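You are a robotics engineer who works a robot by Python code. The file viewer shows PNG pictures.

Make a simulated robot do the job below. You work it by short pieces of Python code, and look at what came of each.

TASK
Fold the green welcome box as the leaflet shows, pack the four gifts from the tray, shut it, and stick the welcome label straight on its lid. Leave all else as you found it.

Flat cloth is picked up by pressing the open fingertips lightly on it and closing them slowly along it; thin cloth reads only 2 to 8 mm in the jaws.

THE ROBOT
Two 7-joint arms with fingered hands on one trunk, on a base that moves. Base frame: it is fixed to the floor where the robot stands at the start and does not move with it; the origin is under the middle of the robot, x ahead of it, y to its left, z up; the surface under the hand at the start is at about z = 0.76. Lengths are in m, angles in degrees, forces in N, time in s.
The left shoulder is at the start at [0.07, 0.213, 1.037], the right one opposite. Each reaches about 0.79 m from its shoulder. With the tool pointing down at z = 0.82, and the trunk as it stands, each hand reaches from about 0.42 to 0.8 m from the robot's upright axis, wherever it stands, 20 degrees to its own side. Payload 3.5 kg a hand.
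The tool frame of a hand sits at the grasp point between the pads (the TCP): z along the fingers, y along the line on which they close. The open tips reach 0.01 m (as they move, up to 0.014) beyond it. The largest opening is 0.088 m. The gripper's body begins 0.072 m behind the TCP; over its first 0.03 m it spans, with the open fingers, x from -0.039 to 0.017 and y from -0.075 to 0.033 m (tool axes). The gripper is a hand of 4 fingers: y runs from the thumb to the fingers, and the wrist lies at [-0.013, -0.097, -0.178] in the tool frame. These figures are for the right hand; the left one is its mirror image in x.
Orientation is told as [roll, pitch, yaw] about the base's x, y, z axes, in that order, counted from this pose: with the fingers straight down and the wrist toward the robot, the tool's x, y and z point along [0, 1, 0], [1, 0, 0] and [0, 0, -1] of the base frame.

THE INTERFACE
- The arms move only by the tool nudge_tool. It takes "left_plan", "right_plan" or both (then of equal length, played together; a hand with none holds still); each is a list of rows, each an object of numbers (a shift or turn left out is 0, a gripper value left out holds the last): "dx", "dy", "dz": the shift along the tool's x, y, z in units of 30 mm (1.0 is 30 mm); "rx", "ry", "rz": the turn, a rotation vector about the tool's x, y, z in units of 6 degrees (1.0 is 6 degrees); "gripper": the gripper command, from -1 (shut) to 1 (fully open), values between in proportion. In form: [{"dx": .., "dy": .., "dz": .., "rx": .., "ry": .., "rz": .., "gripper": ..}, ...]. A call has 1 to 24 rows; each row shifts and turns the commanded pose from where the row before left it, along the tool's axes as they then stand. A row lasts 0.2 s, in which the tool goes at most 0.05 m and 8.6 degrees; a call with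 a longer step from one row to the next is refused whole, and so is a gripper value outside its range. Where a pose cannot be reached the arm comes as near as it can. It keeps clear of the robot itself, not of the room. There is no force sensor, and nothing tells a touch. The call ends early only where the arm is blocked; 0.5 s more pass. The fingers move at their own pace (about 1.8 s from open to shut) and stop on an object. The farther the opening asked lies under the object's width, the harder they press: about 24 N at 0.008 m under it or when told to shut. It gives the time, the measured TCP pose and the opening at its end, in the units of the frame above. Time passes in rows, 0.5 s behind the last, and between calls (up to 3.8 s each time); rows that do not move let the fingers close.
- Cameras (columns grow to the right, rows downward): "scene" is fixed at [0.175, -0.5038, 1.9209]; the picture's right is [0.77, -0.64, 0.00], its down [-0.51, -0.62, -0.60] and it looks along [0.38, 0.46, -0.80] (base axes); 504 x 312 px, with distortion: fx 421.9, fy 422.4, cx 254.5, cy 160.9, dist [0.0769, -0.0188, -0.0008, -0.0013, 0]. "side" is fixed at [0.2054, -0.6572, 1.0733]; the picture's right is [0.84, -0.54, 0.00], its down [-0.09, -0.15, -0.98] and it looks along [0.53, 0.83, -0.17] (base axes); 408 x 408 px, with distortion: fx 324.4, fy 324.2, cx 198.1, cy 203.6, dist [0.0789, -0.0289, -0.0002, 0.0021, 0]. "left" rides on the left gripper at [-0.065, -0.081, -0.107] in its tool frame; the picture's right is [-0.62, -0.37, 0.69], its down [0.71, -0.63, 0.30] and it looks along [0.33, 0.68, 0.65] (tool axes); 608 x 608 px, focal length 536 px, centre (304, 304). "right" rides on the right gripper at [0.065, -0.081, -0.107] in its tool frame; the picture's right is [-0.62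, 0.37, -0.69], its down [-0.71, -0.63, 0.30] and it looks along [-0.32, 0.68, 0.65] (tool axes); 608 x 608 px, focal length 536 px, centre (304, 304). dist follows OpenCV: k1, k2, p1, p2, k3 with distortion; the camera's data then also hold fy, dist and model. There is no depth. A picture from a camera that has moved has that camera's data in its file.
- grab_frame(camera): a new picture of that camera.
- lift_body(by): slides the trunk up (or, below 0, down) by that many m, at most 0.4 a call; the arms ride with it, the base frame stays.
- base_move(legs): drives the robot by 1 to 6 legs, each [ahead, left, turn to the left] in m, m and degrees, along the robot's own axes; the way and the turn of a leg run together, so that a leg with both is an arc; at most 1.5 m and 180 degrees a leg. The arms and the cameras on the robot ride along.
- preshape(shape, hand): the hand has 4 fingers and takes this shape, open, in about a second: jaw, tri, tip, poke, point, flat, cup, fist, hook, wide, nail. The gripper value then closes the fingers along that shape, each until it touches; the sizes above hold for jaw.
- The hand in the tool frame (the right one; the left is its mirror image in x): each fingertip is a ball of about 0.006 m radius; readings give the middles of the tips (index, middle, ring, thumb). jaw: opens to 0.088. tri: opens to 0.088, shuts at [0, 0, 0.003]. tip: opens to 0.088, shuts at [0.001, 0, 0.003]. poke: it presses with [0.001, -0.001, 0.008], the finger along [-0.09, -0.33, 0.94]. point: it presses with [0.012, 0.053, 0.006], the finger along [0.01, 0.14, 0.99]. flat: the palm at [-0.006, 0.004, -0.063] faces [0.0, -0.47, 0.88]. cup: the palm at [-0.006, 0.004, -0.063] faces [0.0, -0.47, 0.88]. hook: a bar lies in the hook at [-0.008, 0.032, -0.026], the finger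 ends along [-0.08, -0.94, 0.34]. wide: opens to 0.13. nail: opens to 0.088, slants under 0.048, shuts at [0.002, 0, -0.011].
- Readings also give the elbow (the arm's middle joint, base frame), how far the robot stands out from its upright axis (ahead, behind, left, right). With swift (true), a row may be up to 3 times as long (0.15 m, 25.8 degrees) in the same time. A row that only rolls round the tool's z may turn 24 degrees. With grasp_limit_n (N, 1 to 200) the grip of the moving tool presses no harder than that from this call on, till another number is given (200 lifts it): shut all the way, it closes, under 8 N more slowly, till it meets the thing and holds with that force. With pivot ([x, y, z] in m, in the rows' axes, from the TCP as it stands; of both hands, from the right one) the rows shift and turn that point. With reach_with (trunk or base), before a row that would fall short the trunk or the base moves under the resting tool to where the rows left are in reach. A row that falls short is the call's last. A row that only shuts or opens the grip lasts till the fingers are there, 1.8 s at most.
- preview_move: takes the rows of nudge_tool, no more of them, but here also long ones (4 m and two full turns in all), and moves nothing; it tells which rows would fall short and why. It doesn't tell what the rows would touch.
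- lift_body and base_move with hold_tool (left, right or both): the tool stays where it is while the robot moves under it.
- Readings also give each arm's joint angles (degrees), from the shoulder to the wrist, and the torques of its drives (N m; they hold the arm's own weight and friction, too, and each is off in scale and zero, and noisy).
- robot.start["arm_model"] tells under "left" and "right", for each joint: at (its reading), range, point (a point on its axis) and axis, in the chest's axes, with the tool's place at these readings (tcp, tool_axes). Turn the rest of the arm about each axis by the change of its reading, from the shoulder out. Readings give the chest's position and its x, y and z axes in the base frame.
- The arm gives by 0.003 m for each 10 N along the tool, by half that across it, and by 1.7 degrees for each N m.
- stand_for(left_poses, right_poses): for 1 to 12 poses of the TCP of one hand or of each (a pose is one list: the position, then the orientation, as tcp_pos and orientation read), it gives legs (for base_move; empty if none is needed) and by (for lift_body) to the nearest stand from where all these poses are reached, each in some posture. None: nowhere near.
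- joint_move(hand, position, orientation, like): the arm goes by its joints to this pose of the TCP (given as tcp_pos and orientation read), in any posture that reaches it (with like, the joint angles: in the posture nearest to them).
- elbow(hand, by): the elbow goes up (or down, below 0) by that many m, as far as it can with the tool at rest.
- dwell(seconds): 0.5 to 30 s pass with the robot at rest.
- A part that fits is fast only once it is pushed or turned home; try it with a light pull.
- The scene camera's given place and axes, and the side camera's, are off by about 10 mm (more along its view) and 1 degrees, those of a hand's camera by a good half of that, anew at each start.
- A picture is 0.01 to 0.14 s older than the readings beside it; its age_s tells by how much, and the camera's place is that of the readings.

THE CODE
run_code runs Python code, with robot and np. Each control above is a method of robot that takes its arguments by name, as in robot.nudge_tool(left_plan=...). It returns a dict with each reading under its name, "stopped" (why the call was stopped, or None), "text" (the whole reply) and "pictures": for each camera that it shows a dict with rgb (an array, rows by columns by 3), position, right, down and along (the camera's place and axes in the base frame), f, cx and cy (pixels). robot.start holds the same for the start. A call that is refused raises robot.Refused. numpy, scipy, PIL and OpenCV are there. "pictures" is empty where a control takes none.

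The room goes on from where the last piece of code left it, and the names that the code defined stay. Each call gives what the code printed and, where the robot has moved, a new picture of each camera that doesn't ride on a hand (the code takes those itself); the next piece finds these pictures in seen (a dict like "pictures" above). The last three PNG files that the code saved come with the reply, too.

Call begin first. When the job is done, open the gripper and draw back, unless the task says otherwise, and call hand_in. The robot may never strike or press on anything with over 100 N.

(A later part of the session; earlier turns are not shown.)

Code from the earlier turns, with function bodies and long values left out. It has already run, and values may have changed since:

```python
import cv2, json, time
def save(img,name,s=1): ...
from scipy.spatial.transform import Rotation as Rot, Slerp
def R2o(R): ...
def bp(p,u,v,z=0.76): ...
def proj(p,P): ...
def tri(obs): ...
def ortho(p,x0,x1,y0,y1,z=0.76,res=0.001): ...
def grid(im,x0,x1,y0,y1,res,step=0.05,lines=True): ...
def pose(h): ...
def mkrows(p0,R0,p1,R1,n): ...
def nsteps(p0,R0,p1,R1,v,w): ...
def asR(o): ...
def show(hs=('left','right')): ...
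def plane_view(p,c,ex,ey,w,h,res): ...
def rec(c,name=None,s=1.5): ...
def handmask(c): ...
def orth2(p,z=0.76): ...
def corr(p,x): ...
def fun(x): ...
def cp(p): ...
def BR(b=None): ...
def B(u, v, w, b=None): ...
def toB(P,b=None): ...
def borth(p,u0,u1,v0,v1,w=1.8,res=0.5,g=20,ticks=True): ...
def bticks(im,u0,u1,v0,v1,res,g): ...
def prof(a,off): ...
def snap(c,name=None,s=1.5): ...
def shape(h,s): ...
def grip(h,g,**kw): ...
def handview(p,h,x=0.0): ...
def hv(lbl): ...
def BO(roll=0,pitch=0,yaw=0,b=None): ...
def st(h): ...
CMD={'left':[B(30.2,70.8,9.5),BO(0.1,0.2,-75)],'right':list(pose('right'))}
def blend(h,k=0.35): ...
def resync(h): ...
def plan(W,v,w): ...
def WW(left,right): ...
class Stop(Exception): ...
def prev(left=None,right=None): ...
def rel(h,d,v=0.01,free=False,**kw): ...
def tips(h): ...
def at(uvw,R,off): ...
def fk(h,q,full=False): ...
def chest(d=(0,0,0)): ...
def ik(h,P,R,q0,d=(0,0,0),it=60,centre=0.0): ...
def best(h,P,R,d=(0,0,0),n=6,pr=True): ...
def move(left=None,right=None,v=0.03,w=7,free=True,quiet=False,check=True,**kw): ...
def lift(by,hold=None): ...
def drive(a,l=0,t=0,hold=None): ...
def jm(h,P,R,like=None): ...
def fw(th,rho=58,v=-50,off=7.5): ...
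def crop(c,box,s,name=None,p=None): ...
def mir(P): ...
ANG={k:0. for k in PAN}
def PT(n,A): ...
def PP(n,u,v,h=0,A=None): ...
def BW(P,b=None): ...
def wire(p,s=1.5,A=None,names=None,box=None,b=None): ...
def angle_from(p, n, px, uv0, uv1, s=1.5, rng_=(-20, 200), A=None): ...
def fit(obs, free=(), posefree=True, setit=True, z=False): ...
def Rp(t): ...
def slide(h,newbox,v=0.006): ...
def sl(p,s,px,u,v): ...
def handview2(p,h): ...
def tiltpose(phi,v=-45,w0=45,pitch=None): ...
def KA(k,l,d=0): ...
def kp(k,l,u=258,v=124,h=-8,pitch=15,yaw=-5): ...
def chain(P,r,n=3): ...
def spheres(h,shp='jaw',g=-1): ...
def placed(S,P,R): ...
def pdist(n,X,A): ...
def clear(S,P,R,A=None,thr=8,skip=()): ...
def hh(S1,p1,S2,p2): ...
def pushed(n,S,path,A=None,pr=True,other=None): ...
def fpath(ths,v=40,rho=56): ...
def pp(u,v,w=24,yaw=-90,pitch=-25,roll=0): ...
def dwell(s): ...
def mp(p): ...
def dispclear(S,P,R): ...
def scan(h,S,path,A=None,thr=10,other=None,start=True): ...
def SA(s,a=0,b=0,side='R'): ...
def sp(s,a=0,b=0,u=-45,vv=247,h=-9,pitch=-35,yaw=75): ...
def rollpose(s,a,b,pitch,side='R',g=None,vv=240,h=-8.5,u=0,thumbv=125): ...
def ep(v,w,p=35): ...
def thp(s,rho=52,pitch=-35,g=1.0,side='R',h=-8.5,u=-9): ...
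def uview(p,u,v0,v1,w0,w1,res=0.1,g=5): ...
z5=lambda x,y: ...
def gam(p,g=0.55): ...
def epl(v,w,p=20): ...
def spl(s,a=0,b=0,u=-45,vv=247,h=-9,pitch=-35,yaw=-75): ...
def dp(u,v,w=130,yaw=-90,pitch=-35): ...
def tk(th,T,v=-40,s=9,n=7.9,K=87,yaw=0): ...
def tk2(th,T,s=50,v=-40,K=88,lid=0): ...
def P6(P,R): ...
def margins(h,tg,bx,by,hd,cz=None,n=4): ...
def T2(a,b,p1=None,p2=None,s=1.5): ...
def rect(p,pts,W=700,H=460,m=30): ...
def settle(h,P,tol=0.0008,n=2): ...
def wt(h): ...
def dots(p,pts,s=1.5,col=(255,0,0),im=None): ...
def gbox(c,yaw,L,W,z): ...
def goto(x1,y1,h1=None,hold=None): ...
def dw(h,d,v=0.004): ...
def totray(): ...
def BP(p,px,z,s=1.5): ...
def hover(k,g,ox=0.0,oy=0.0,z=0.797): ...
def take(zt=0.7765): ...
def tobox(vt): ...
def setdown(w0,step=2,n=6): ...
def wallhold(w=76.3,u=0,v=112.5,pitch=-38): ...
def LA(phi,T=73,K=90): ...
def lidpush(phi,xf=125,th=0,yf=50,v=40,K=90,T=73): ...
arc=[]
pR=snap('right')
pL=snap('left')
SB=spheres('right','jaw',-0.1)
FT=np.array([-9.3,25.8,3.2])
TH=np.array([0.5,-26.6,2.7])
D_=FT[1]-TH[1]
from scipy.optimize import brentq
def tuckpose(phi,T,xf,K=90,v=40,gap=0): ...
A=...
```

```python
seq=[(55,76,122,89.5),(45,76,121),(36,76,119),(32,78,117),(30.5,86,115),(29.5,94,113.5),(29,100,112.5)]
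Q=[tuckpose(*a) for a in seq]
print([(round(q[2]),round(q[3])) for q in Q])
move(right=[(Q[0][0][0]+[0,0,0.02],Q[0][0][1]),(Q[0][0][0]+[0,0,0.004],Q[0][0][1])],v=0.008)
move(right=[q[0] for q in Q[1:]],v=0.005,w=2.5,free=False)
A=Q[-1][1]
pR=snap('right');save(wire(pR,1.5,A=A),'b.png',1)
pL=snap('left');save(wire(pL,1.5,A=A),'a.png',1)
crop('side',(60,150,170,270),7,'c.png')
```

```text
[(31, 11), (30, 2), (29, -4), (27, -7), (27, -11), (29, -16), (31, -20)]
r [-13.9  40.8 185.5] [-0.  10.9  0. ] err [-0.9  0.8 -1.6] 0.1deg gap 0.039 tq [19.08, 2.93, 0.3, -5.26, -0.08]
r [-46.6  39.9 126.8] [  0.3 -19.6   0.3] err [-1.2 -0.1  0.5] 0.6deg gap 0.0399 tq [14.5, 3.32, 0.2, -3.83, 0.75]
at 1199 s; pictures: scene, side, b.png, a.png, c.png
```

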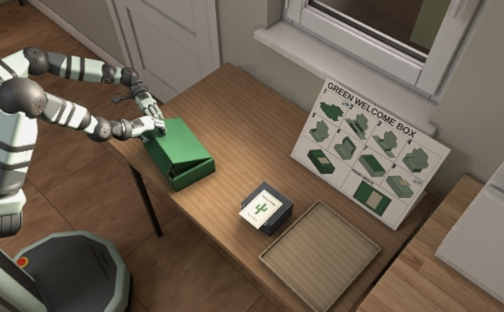

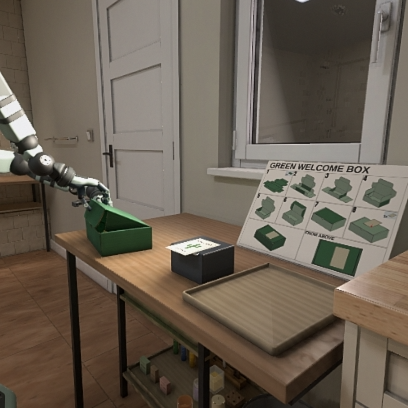

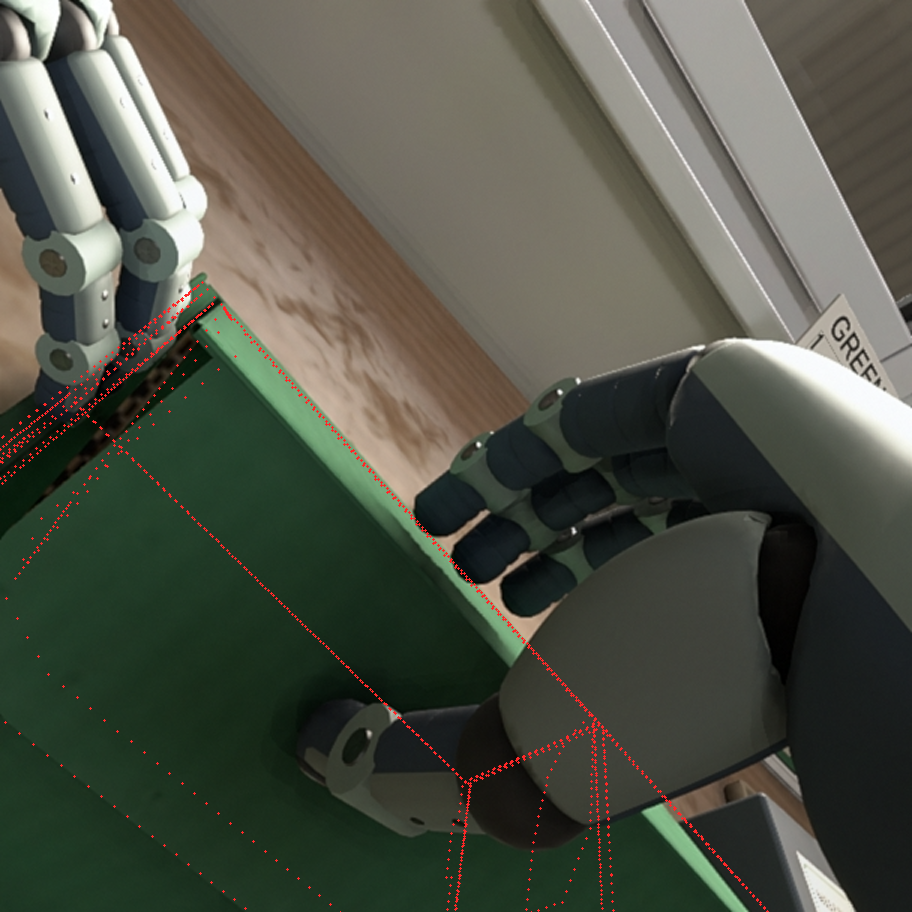

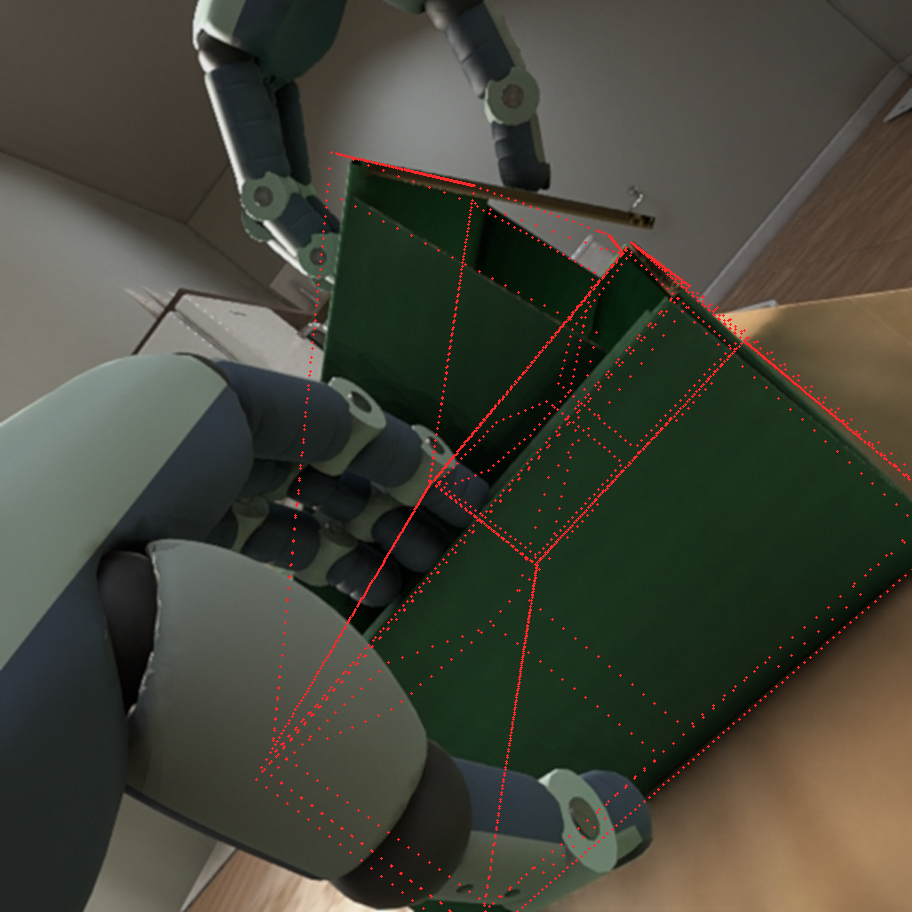

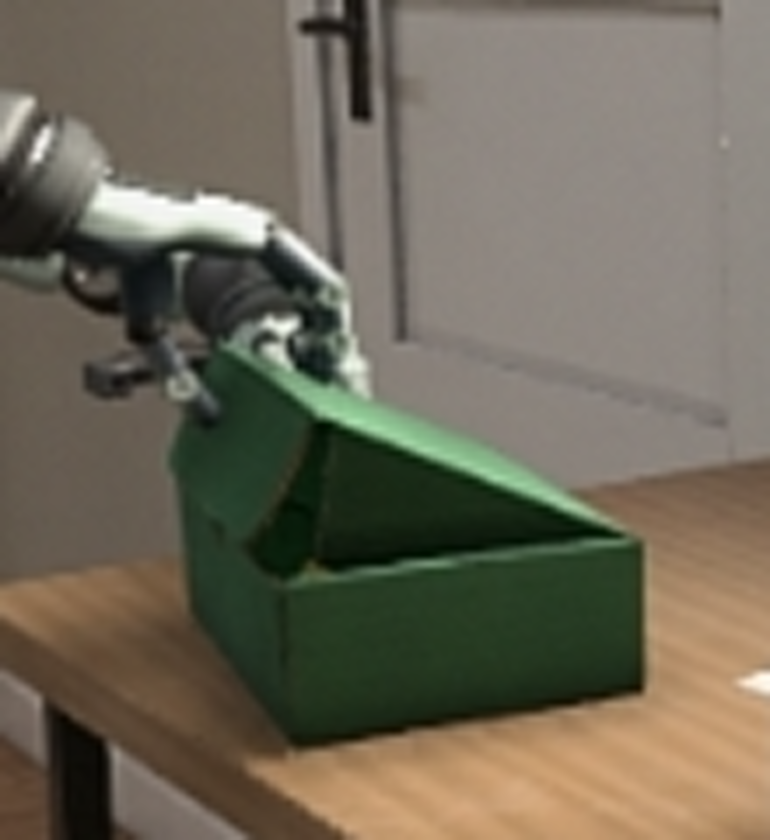

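```python
ANG.update(LA(27,92,90))
def tipfit(pL,corner,tip,side=None):
    obs=[(pL,1.5,corner,'lid',(288.5,104.5,-1)),(pL,1.5,tip,'T',(351.5,80))]
    fit(obs,free=['K','lid','T'],posefree=False)
    print('phi %.1f'%(180-ANG['K']-ANG['lid']),'tip',PP('T',351.5,0,-1.2).round(1),'wall',PP('F',-143,0,1.2).round(1))
    R_,t_=PT('T',ANG);print('thumb on T',((tips('right')[3]-t_)@R_).round(1));R_,t_=PT('lid',ANG);print('fingers on lid',((tips('right')[:3]-t_)@R_).round(1))
tipfit(pL,(352,160),(654,221))
im=wire(gam(pL,0.6),4,names=['F','T','lid']);save(im[350:1050,1300:2100],'a.png',1)
save(cv2.resize(gam(pL,0.6)['rgb'],None,fx=4,fy=4,interpolation=cv2.INTER_CUBIC)[350:1050,1300:2100],'b.png',1)
```

```text
shift(box frame) [0. 0. 0.] a -3.5 {'K': np.float64(89.3), 'lid': np.float64(63.8), 'T': np.float64(89.9)} res [-1.9 -0.3  2.   0.5]
phi 26.9 tip [-83.1   0.   80.3] wall [-74.6   0.   69.5]
thumb on T [316.   39.5  -7.6]
fingers on lid [[257.7  44.5 -11.5]
 [258.3  29.3 -10.5]
 [259.9  17.  -12.6]]
at 1199 s; pictures: a.png, b.png
```

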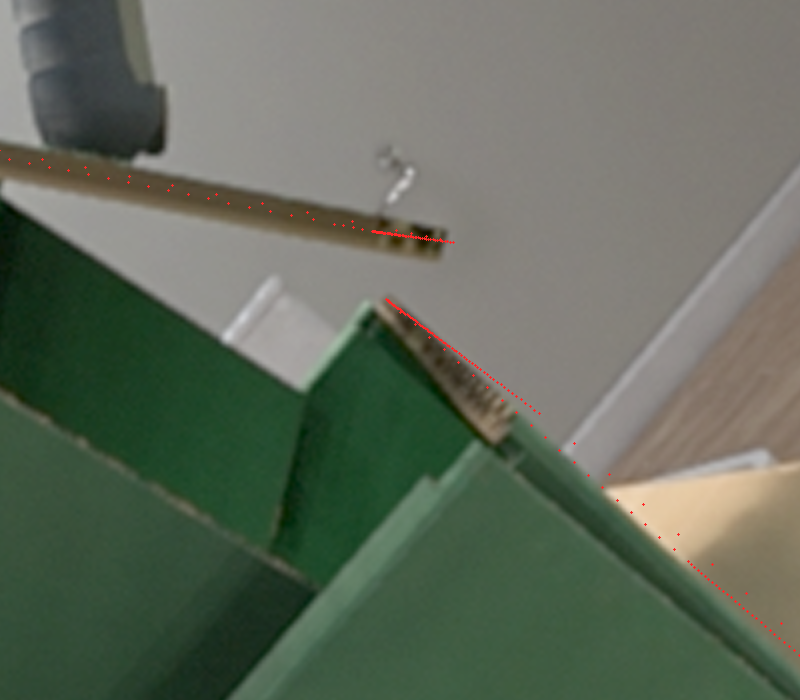

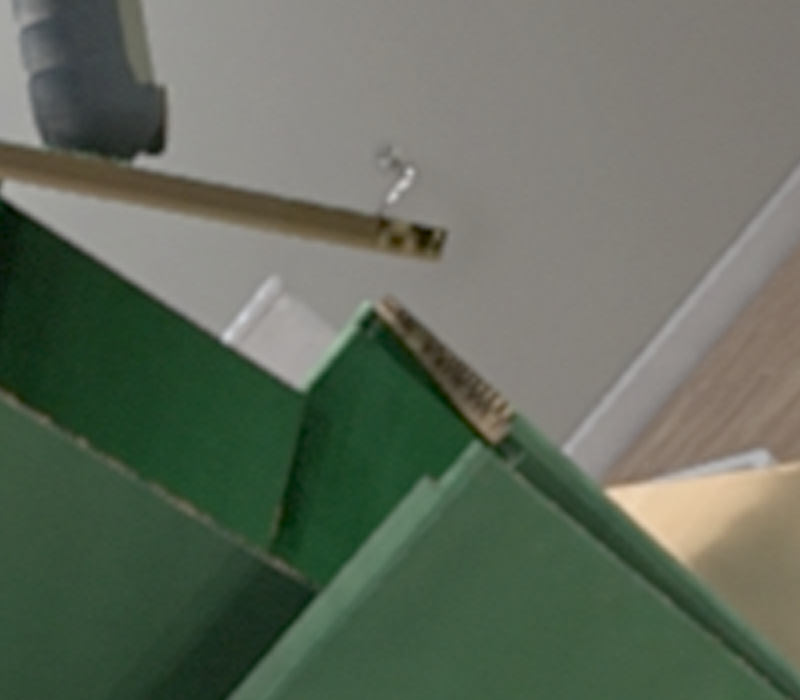

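```python
def tuck2(phi,T,s=27.5,K=89.5,fg=0.0):
    A=LA(phi,T,K);t=PP('T',288.5+s,40,-7.6,A)
    xf=brentq(lambda x:np.linalg.norm(PP('lid',144+x,40,-8.5-fg,A)-t)-D_,60,144);f=PP('lid',144+xf,40,-8.5-fg,A)
    th=-np.degrees(np.arctan2(f[2]-t[2],f[0]-t[0]));R=BO(0,th,0)
    return at(t,R,np.array([0,TH[1],TH[2]])/1000),A,xf,th
q0=tuck2(26.9,89.9,fg=2);print(toB(q0[0][0]).round(1),q0[2:],toB(pose('right')[0]),toB(CMD['right'][0]))
Q=[tuck2(27,96,fg=1.5),tuck2(27,102,fg=1)]
move(right=[q[0] for q in Q],v=0.002,w=1.5,free=False)
pL=snap('left');save(wire(pL,1.5,A=Q[-1][1]),'a.png',1)
save(cv2.resize(gam(pL,0.6)['rgb'],None,fx=4,fy=4,interpolation=cv2.INTER_CUBIC)[350:1050,800:2100],'b.png',1)
crop('side',(60,150,170,270),7,'c.png')
```

```text
[-48.9  40.  126.3] (116.05406430505876, np.float64(-19.563599004687084)) [-46.6077  39.9451 126.8   ] [-45.3689  40.     126.283 ]
r [-45.5  40.4 122.4] [  0.1 -19.3   0.2] err [-1.6  0.4 -0.5] 0.3deg gap 0.0395 tq [15.42, 4.05, 0.06, -4.03, 0.6]
at 1200 s; pictures: scene, side, a.png, b.png, c.png
```

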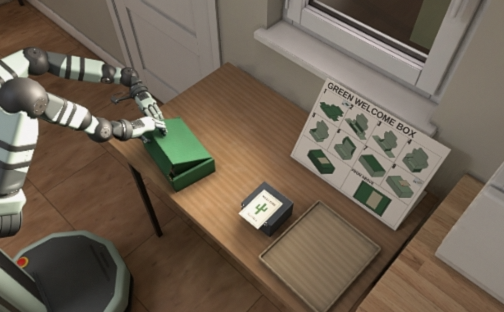

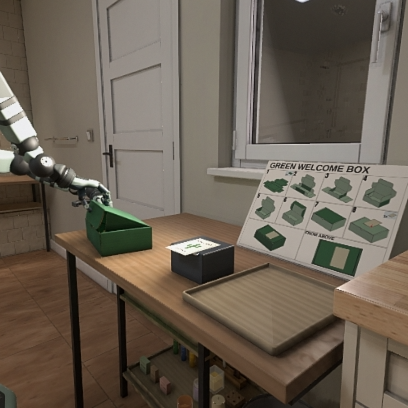

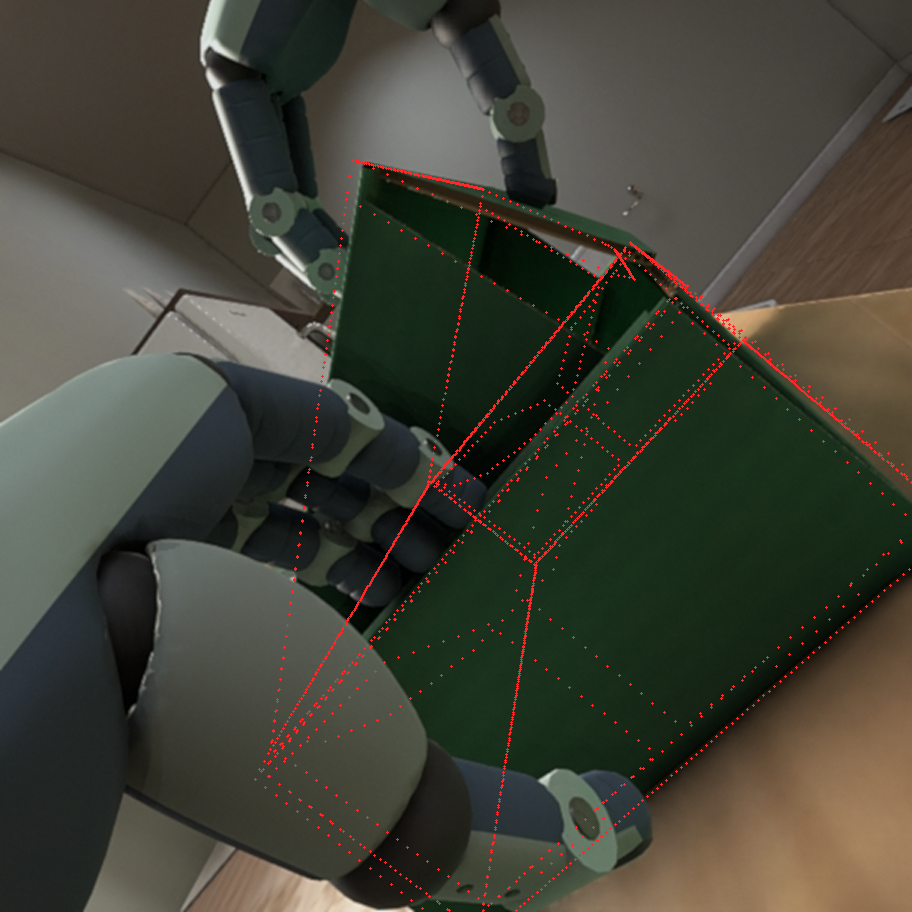

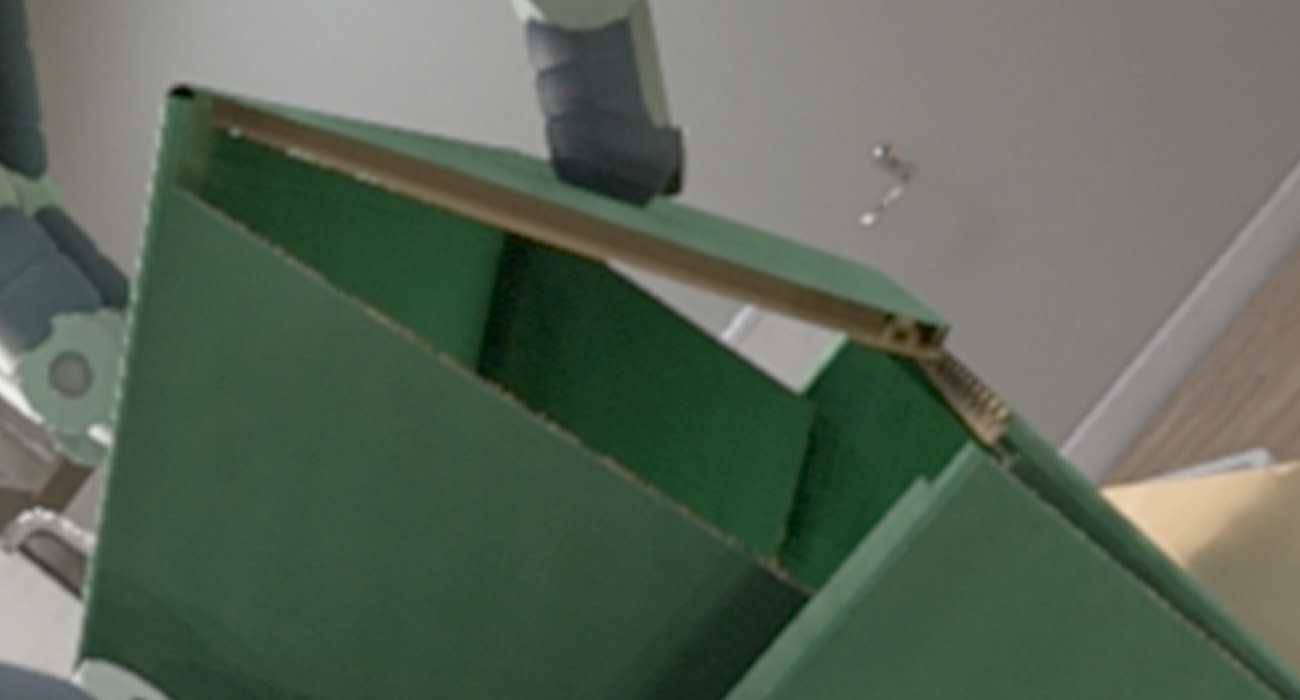

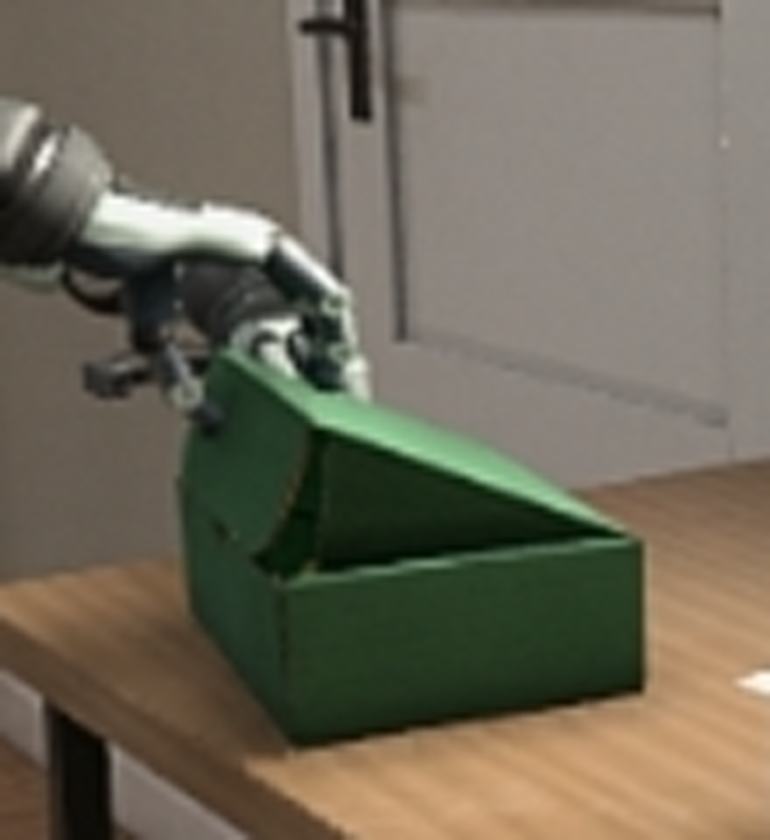

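```python
rel('right',[3,0,0],v=0.0015)
def zoomL():
    global pL
    pL=snap('left');save(cv2.resize(gam(pL,0.6)['rgb'],None,fx=4,fy=4,interpolation=cv2.INTER_CUBIC)[350:1050,800:2100],'b.png',1)
zoomL()
pR=snap('right');save(gam(pR,0.6)['rgb'],'a.png',1.3)
```

```text
r [-43.7  40.7 122.7] [  0.  -19.3   0. ] err [-2.8  0.7 -0.2] 0.2deg gap 0.0398 tq [15.45, 3.41, 0.19, -4.58, 0.83]
at 1202 s; pictures: scene, side, b.png, a.png
```

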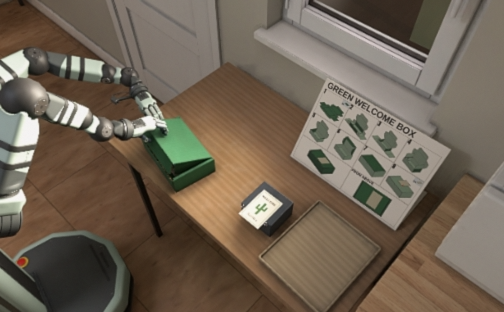

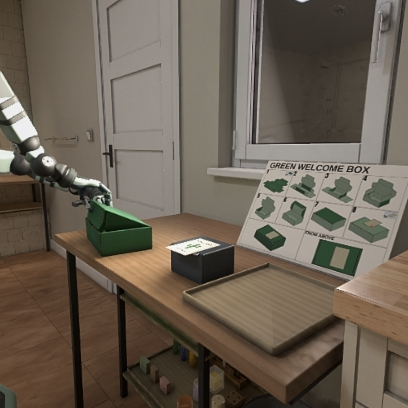

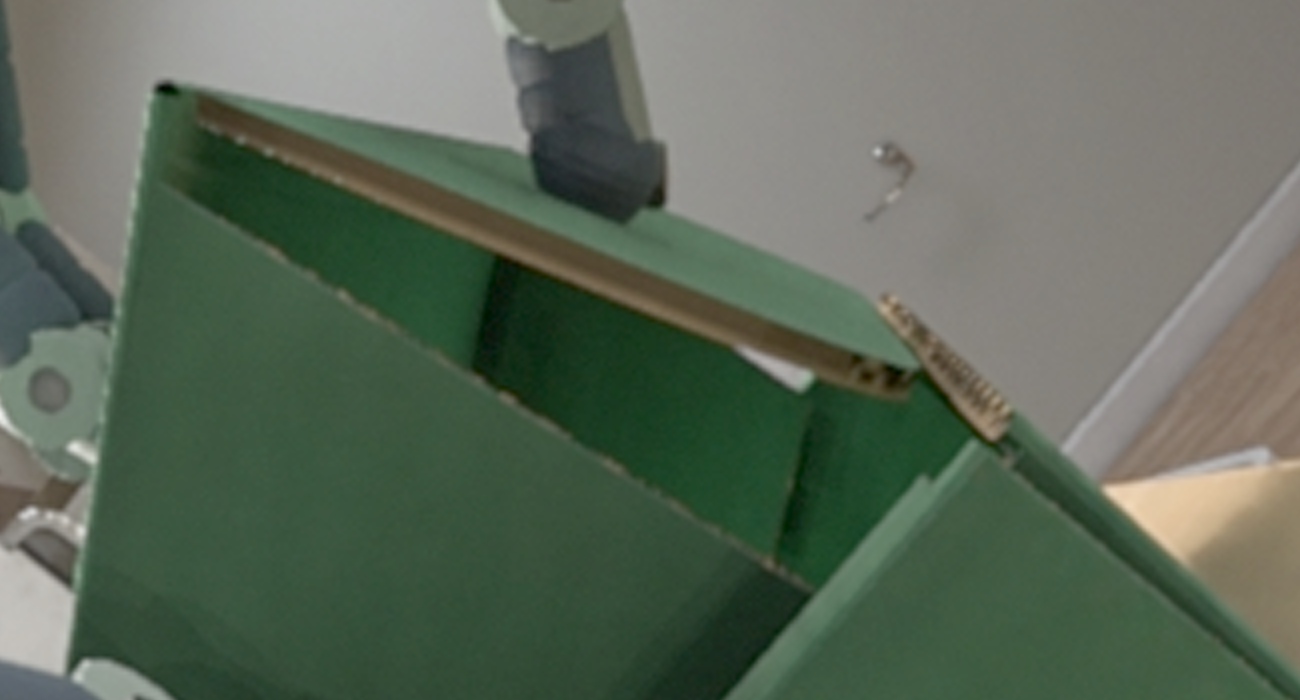

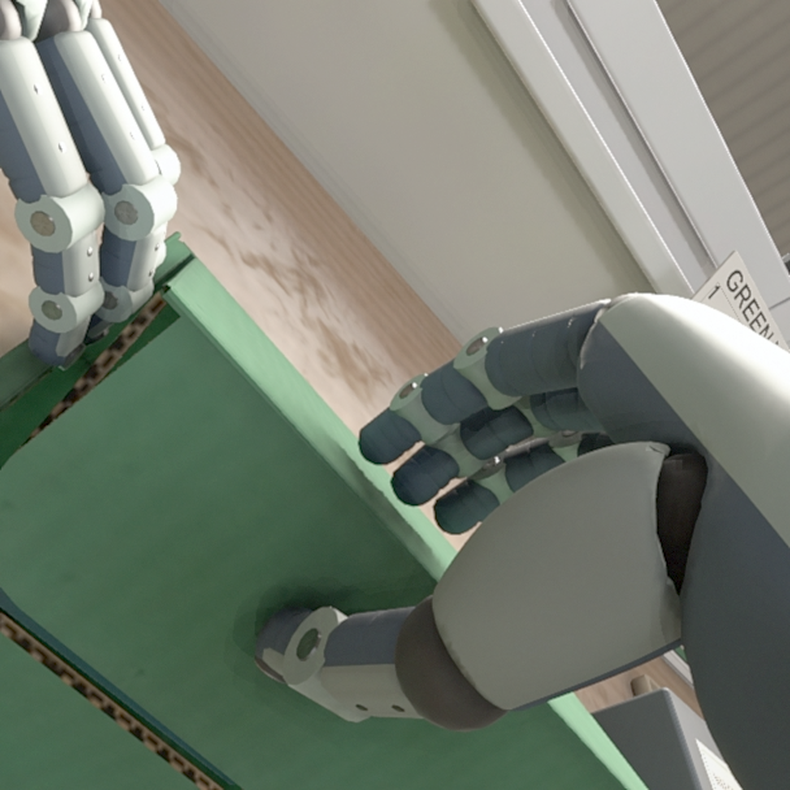

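```python
rel('right',[1,0,0],v=0.001)
def swing(d,hinge=(76,69.5)):
    P,R=CMD['right'];H=B(hinge[0],40,hinge[1]);Rr=Rot.from_rotvec(-np.radians(d)*BR()[:,1]).as_matrix()
    return (H+Rr@(P-H),Rr@R)
print(toB(swing(5)[0]),R2o(BR().T@swing(5)[1]))
move(right=[swing(2.5),swing(5)],v=0.002,w=1,free=False)
zoomL()
pR=snap('right');save(gam(pR,0.6)['rgb'],'a.png',1.3)
```

```text
r [-41.   40.7 123. ] [  0.  -19.3   0. ] err [-1.1  0.7  0.1] 0.2deg gap 0.0386 tq [15.33, 3.17, 0.04, -4.65, 0.92]
[-44.1335  40.     112.6007] [  0.     -24.4517   0.    ]
r [-45.2  41.1 112.3] [ -0.1 -23.9   0.4] err [-1.   1.1 -0.3] 0.7deg gap 0.0384 tq [16.23, 3.26, 0.67, -3.66, 0.81]
at 1204 s; pictures: scene, side, b.png, a.png
```

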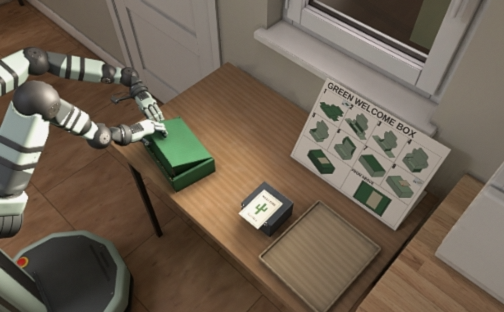

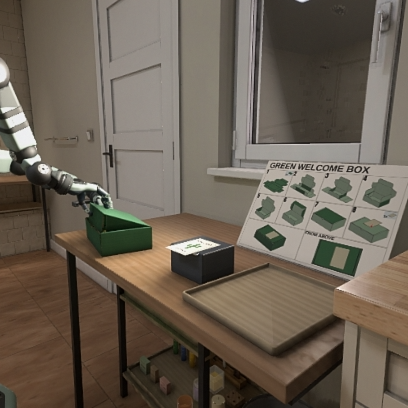

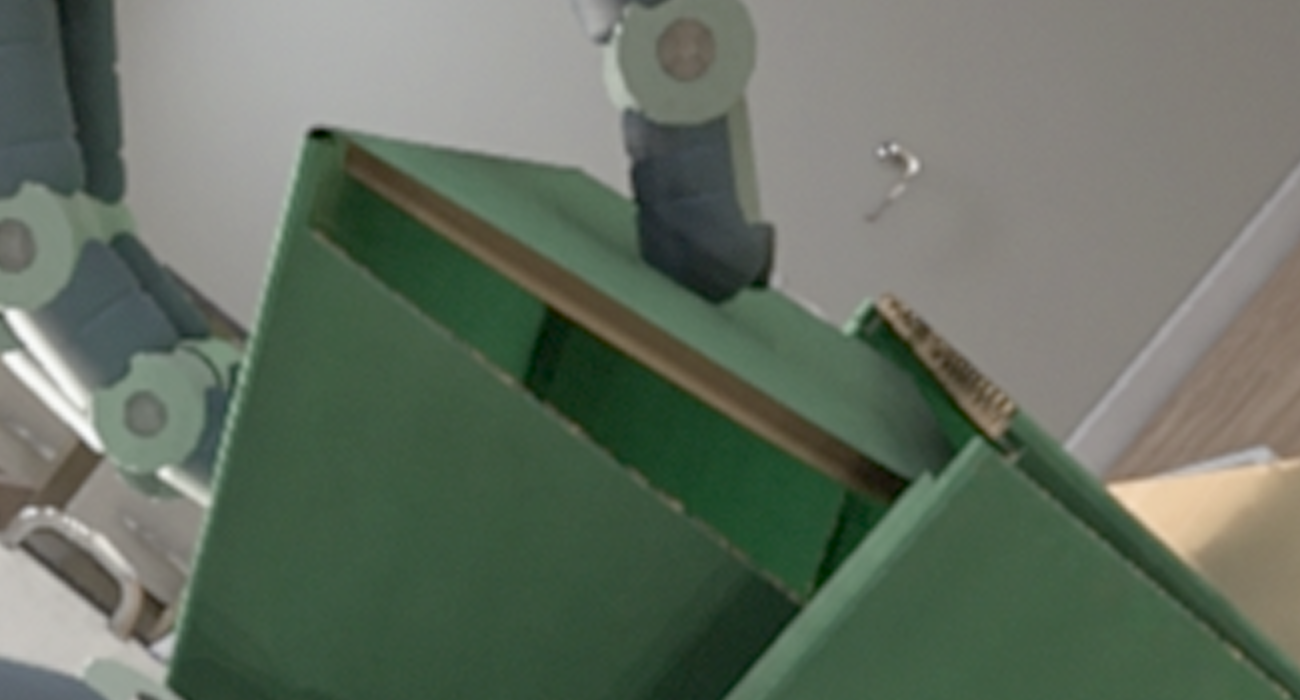

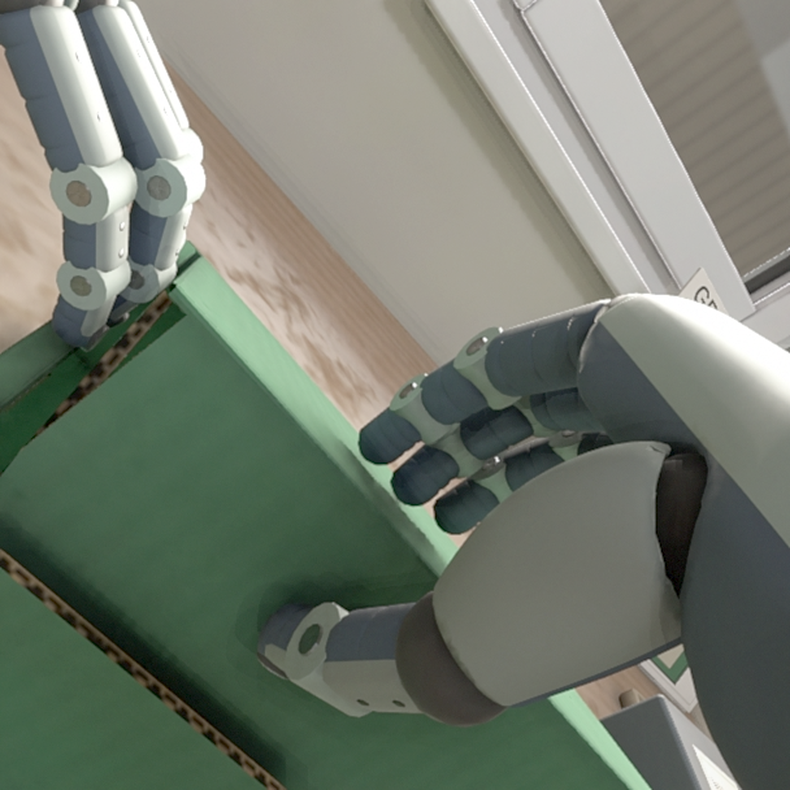

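```python
def fing(phi,xf,th,v=40,n=8.0): 
    f=PP('lid',144+xf,v,-n,LA(phi,100,89.5));return at(f,BO(0,th,0),np.array([0,FT[1],FT[2]])/1000)
ANG.update(LA(22,103,89.5));R_,t_=PT('lid',ANG);print(((tips('right')[:3]-t_)@R_).round(1))
move(right=[fing(21,113,-21),fing(20,117,-16),fing(19,122,-8)],v=0.003,w=1.5,free=False)
zoomL()
rel('left',[0,3,16],v=0.004);rel('left',[0,25,20],v=0.008)
pR=snap('right');save(gam(pR,0.6)['rgb'],'a.png',1.3)
```

```text
[[250.4  45.7 -10. ]
 [251.1  30.5  -9. ]
 [252.8  18.2 -11.3]]
r [-63.5  41.1 116.9] [ 0.4 -8.3  0. ] err [ 0.1  1.1 -0.5] 0.5deg gap 0.0394 tq [15.74, 2.8, 1.36, -2.21, -0.28]
l [ -8.7 144.2  62.1] [  0.2 -38.2 -90.3] err [ 0.9 -1.8  0.5] 0.3deg gap 0.0527 tq [10.77, 3.93, 2.2, -1.52, -0.6]
l [ -8.4 170.3  80.5] [  0.  -38.1 -90.1] err [ 1.2 -0.6 -1.1] 0.1deg gap 0.0552 tq [10.99, 1.64, 3.66, -1.41, -1.21]
at 1210 s; pictures: scene, side, b.png, a.png
```

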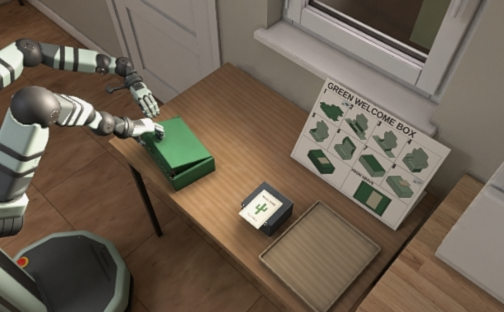

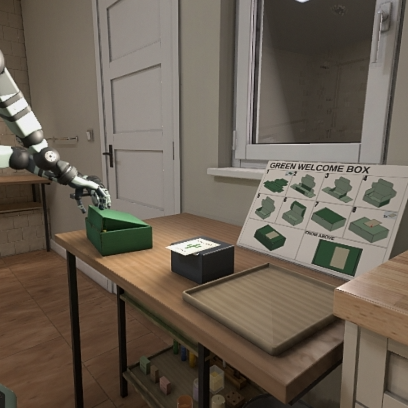

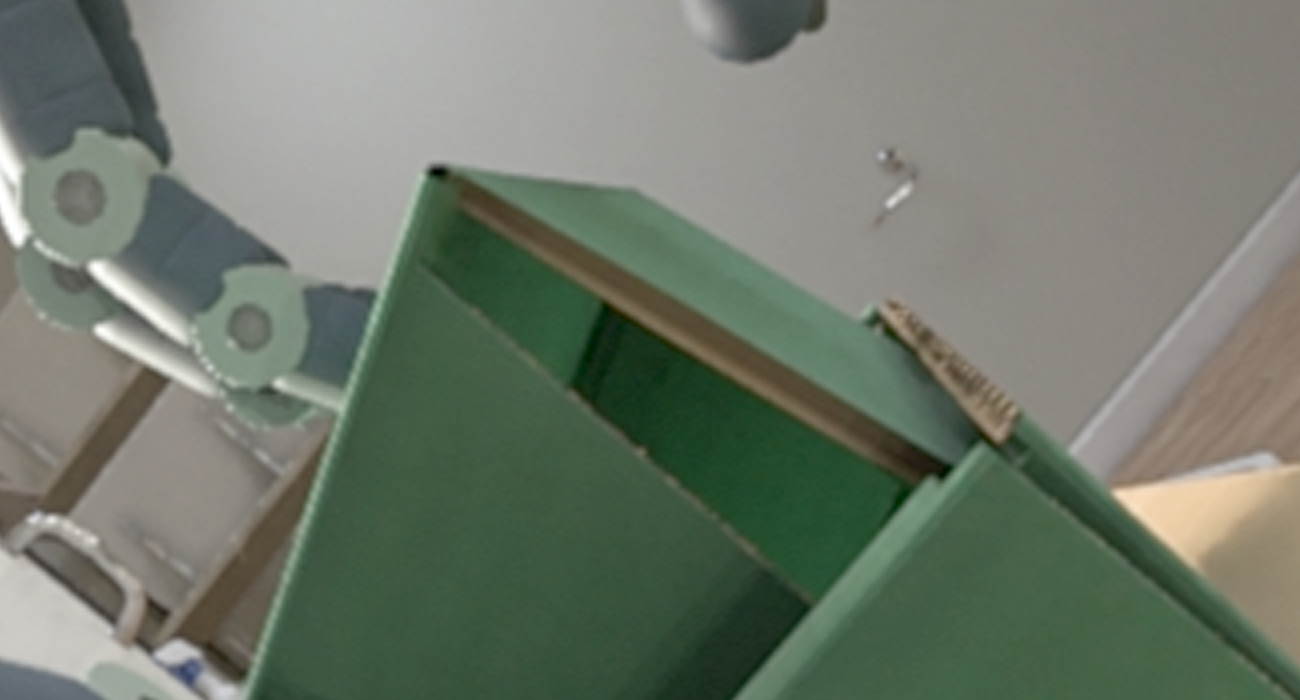

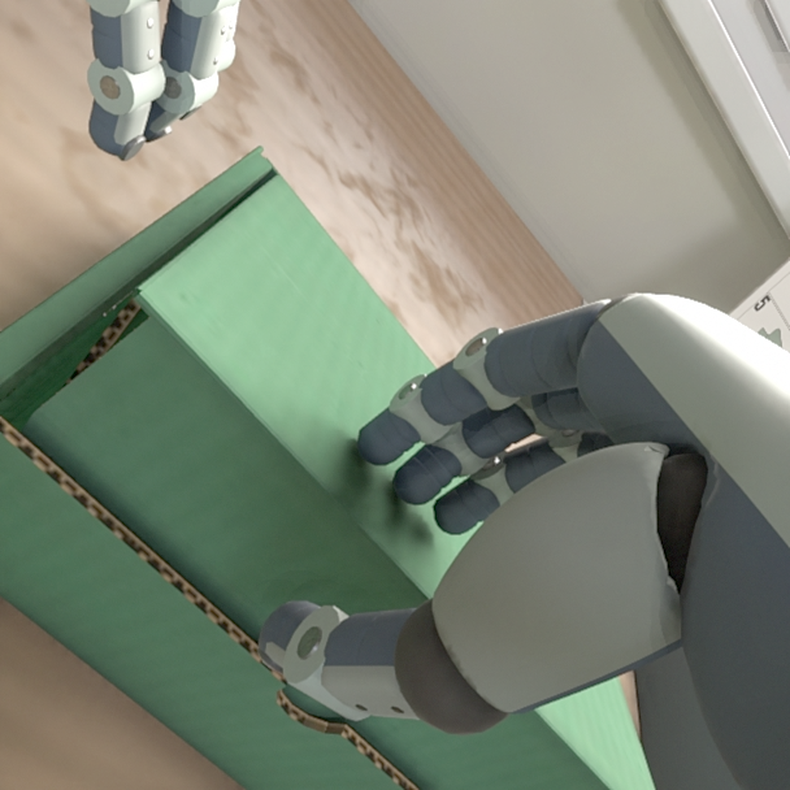

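```python
move(right=[fing(15,122,-6),fing(10,122,-4),fing(6,122,-3),fing(3,122,-2)],v=0.003,w=1.5,free=False)
for ph in (1.5,0,-1):
    move(right=[fing(ph,122,-2)],v=0.002,w=1.5,free=False)
ANG.update(LA(0,88,89.5))
pR=snap('right');save(gam(pR,0.6)['rgb'],'a.png',1.3)
pL=snap('left');save(wire(gam(pL,0.6),1.5),'b.png',1)
crop('side',(60,170,170,270),7,'c.png')
```

```text
r [-71.7  40.8  85.5] [ 0.1 -2.   0.4] err [ 0.5  0.8 -1.7] 0.4deg gap 0.0401 tq [18.07, 2.52, 1.62, -3.25, 0.29]
r [-73.2  42.1  83.7] [ 0.1 -2.   0.3] err [-0.7  2.1 -0.3] 0.3deg gap 0.0401 tq [16.33, 3.23, 1.05, -3.57, 0.12]
r [-73.4  41.7  81.3] [ 0.1 -2.   0.2] err [-0.6  1.7  0.5] 0.2deg gap 0.04 tq [16.42, 2.28, 1.7, -2.6, -0.04]
r [-74.   41.5  78.4] [ 0.1 -2.   0.3] err [-1.   1.5 -0.3] 0.3deg gap 0.0397 tq [16.12, 2.79, 1.12, -2.39, 0.17]
at 1215 s; pictures: scene, side, a.png, b.png, c.png
```

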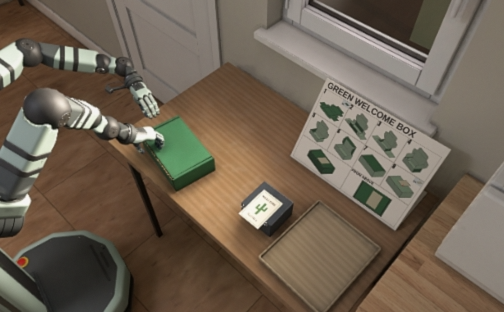

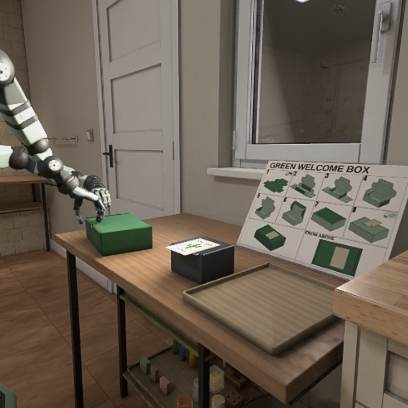

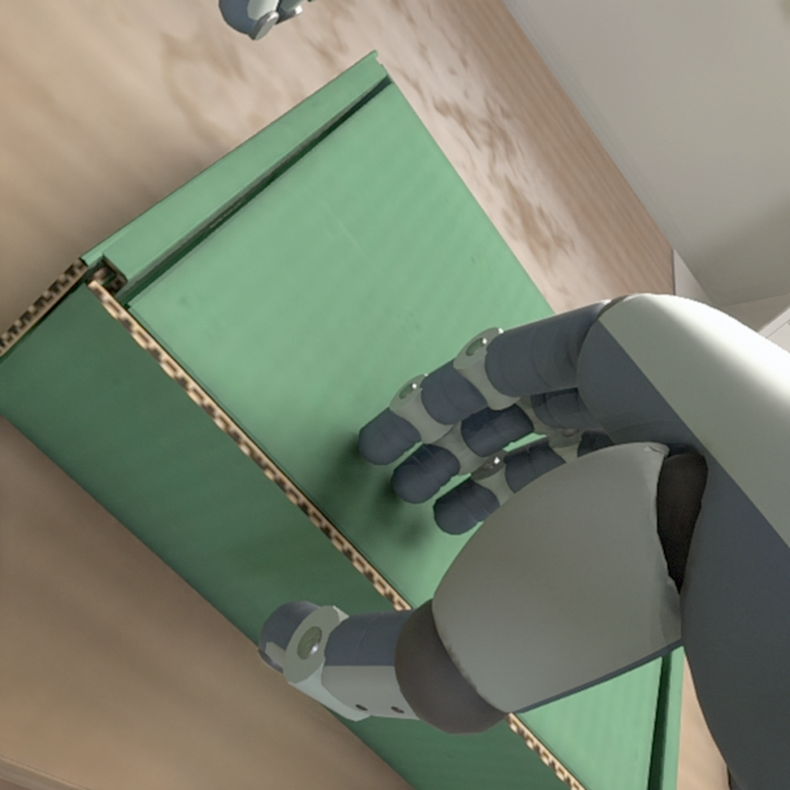

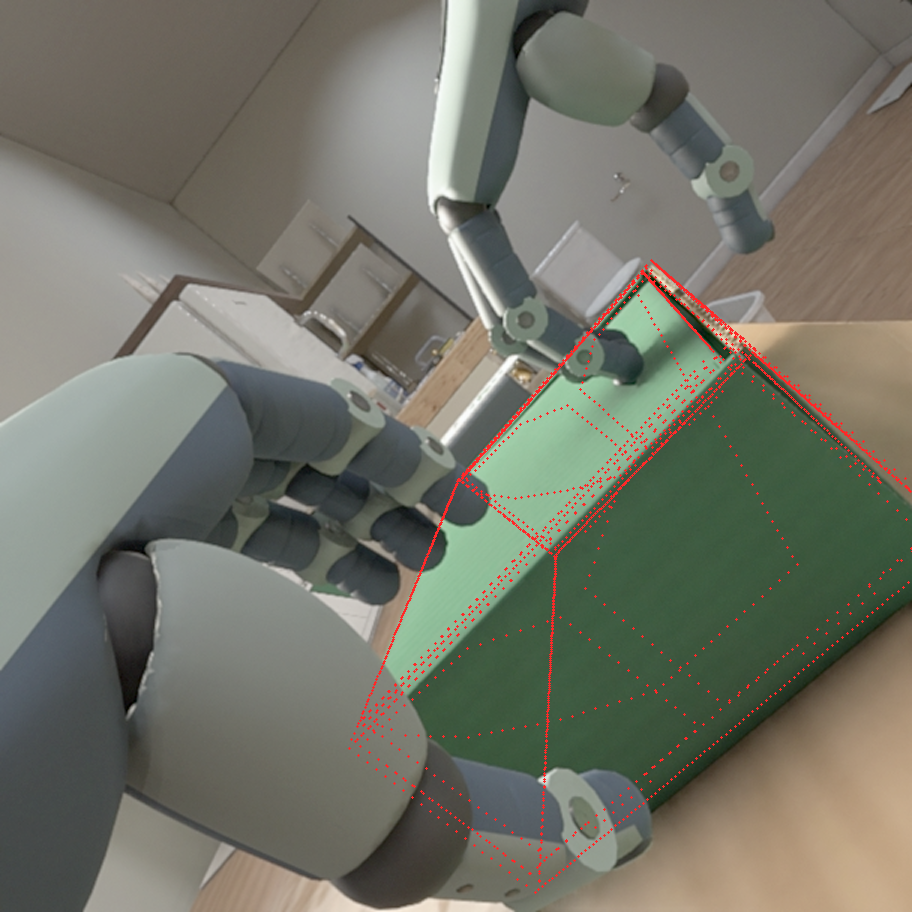

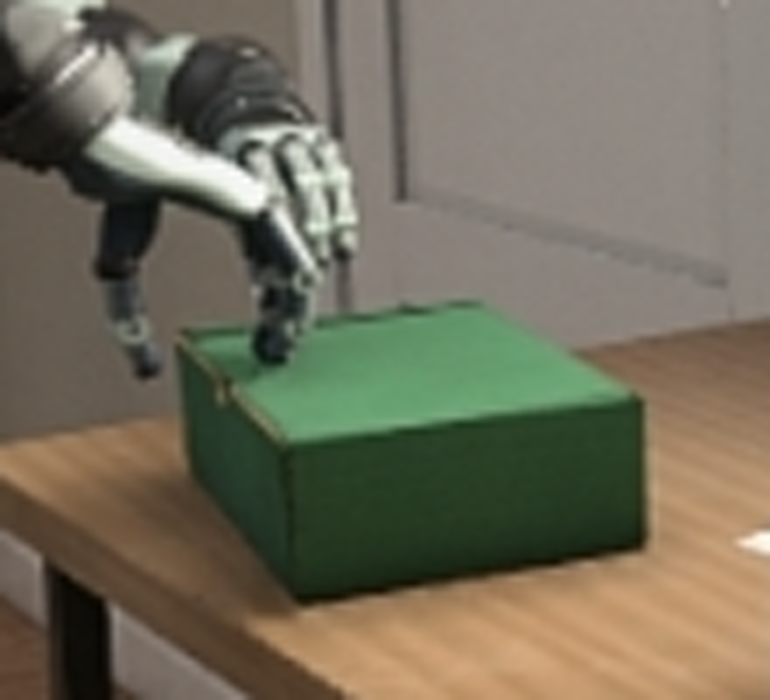

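```python
rel('right',[0,0,-1.5],v=0.0015);rel('right',[0,0,-1.5],v=0.0015)
dwell(3);st('right')
rel('right',[0,0,8],v=0.002);rel('right',[0,0,30],v=0.006)
dwell(3)
pR=snap('right');save(gam(pR,0.6)['rgb'],'a.png',1.3)
pL=snap('left');save(wire(gam(pL,0.6),1.5),'b.png',1)
crop('side',(60,170,170,270),7,'c.png')
```

```text
r [-73.7  41.3  78.4] [ 0.  -2.2  0.3] err [-0.8  1.3  1.2] 0.4deg gap 0.0393 tq [14.05, 2.12, 0.64, -1.76, 0.23]
r [-73.4  41.6  76.6] [ 0.1 -2.4  0.3] err [-0.4  1.6  0.9] 0.5deg gap 0.0396 tq [13.01, 2.2, 0.69, -2.08, 0.17]
r [-73.6  41.3  77.1] [ 0.2 -2.5  0.3] tips [[6.1, 24.9, 3.3], [-9.2, 25.6, 3.7], [-23.1, 25.3, 1.0], [0.6, -26.4, 1.8]] tq [13.0, 2.4, 0.82, -1.57, -0.05, -0.29, -0.11]
r [-73.2  41.   83.1] [ 0.1 -1.9  0.2] err [-0.3  1.  -0.6] 0.3deg gap 0.0403 tq [17.86, 2.45, 1.52, -3.57, 0.22]
r [-71.1  40.7 112.8] [ 0.1 -1.9  0.3] err [ 1.8  0.7 -0.9] 0.3deg gap 0.0399 tq [17.1, 3.33, 1.16, -3.59, 0.24]
at 1225 s; pictures: scene, side, a.png, b.png, c.png
```

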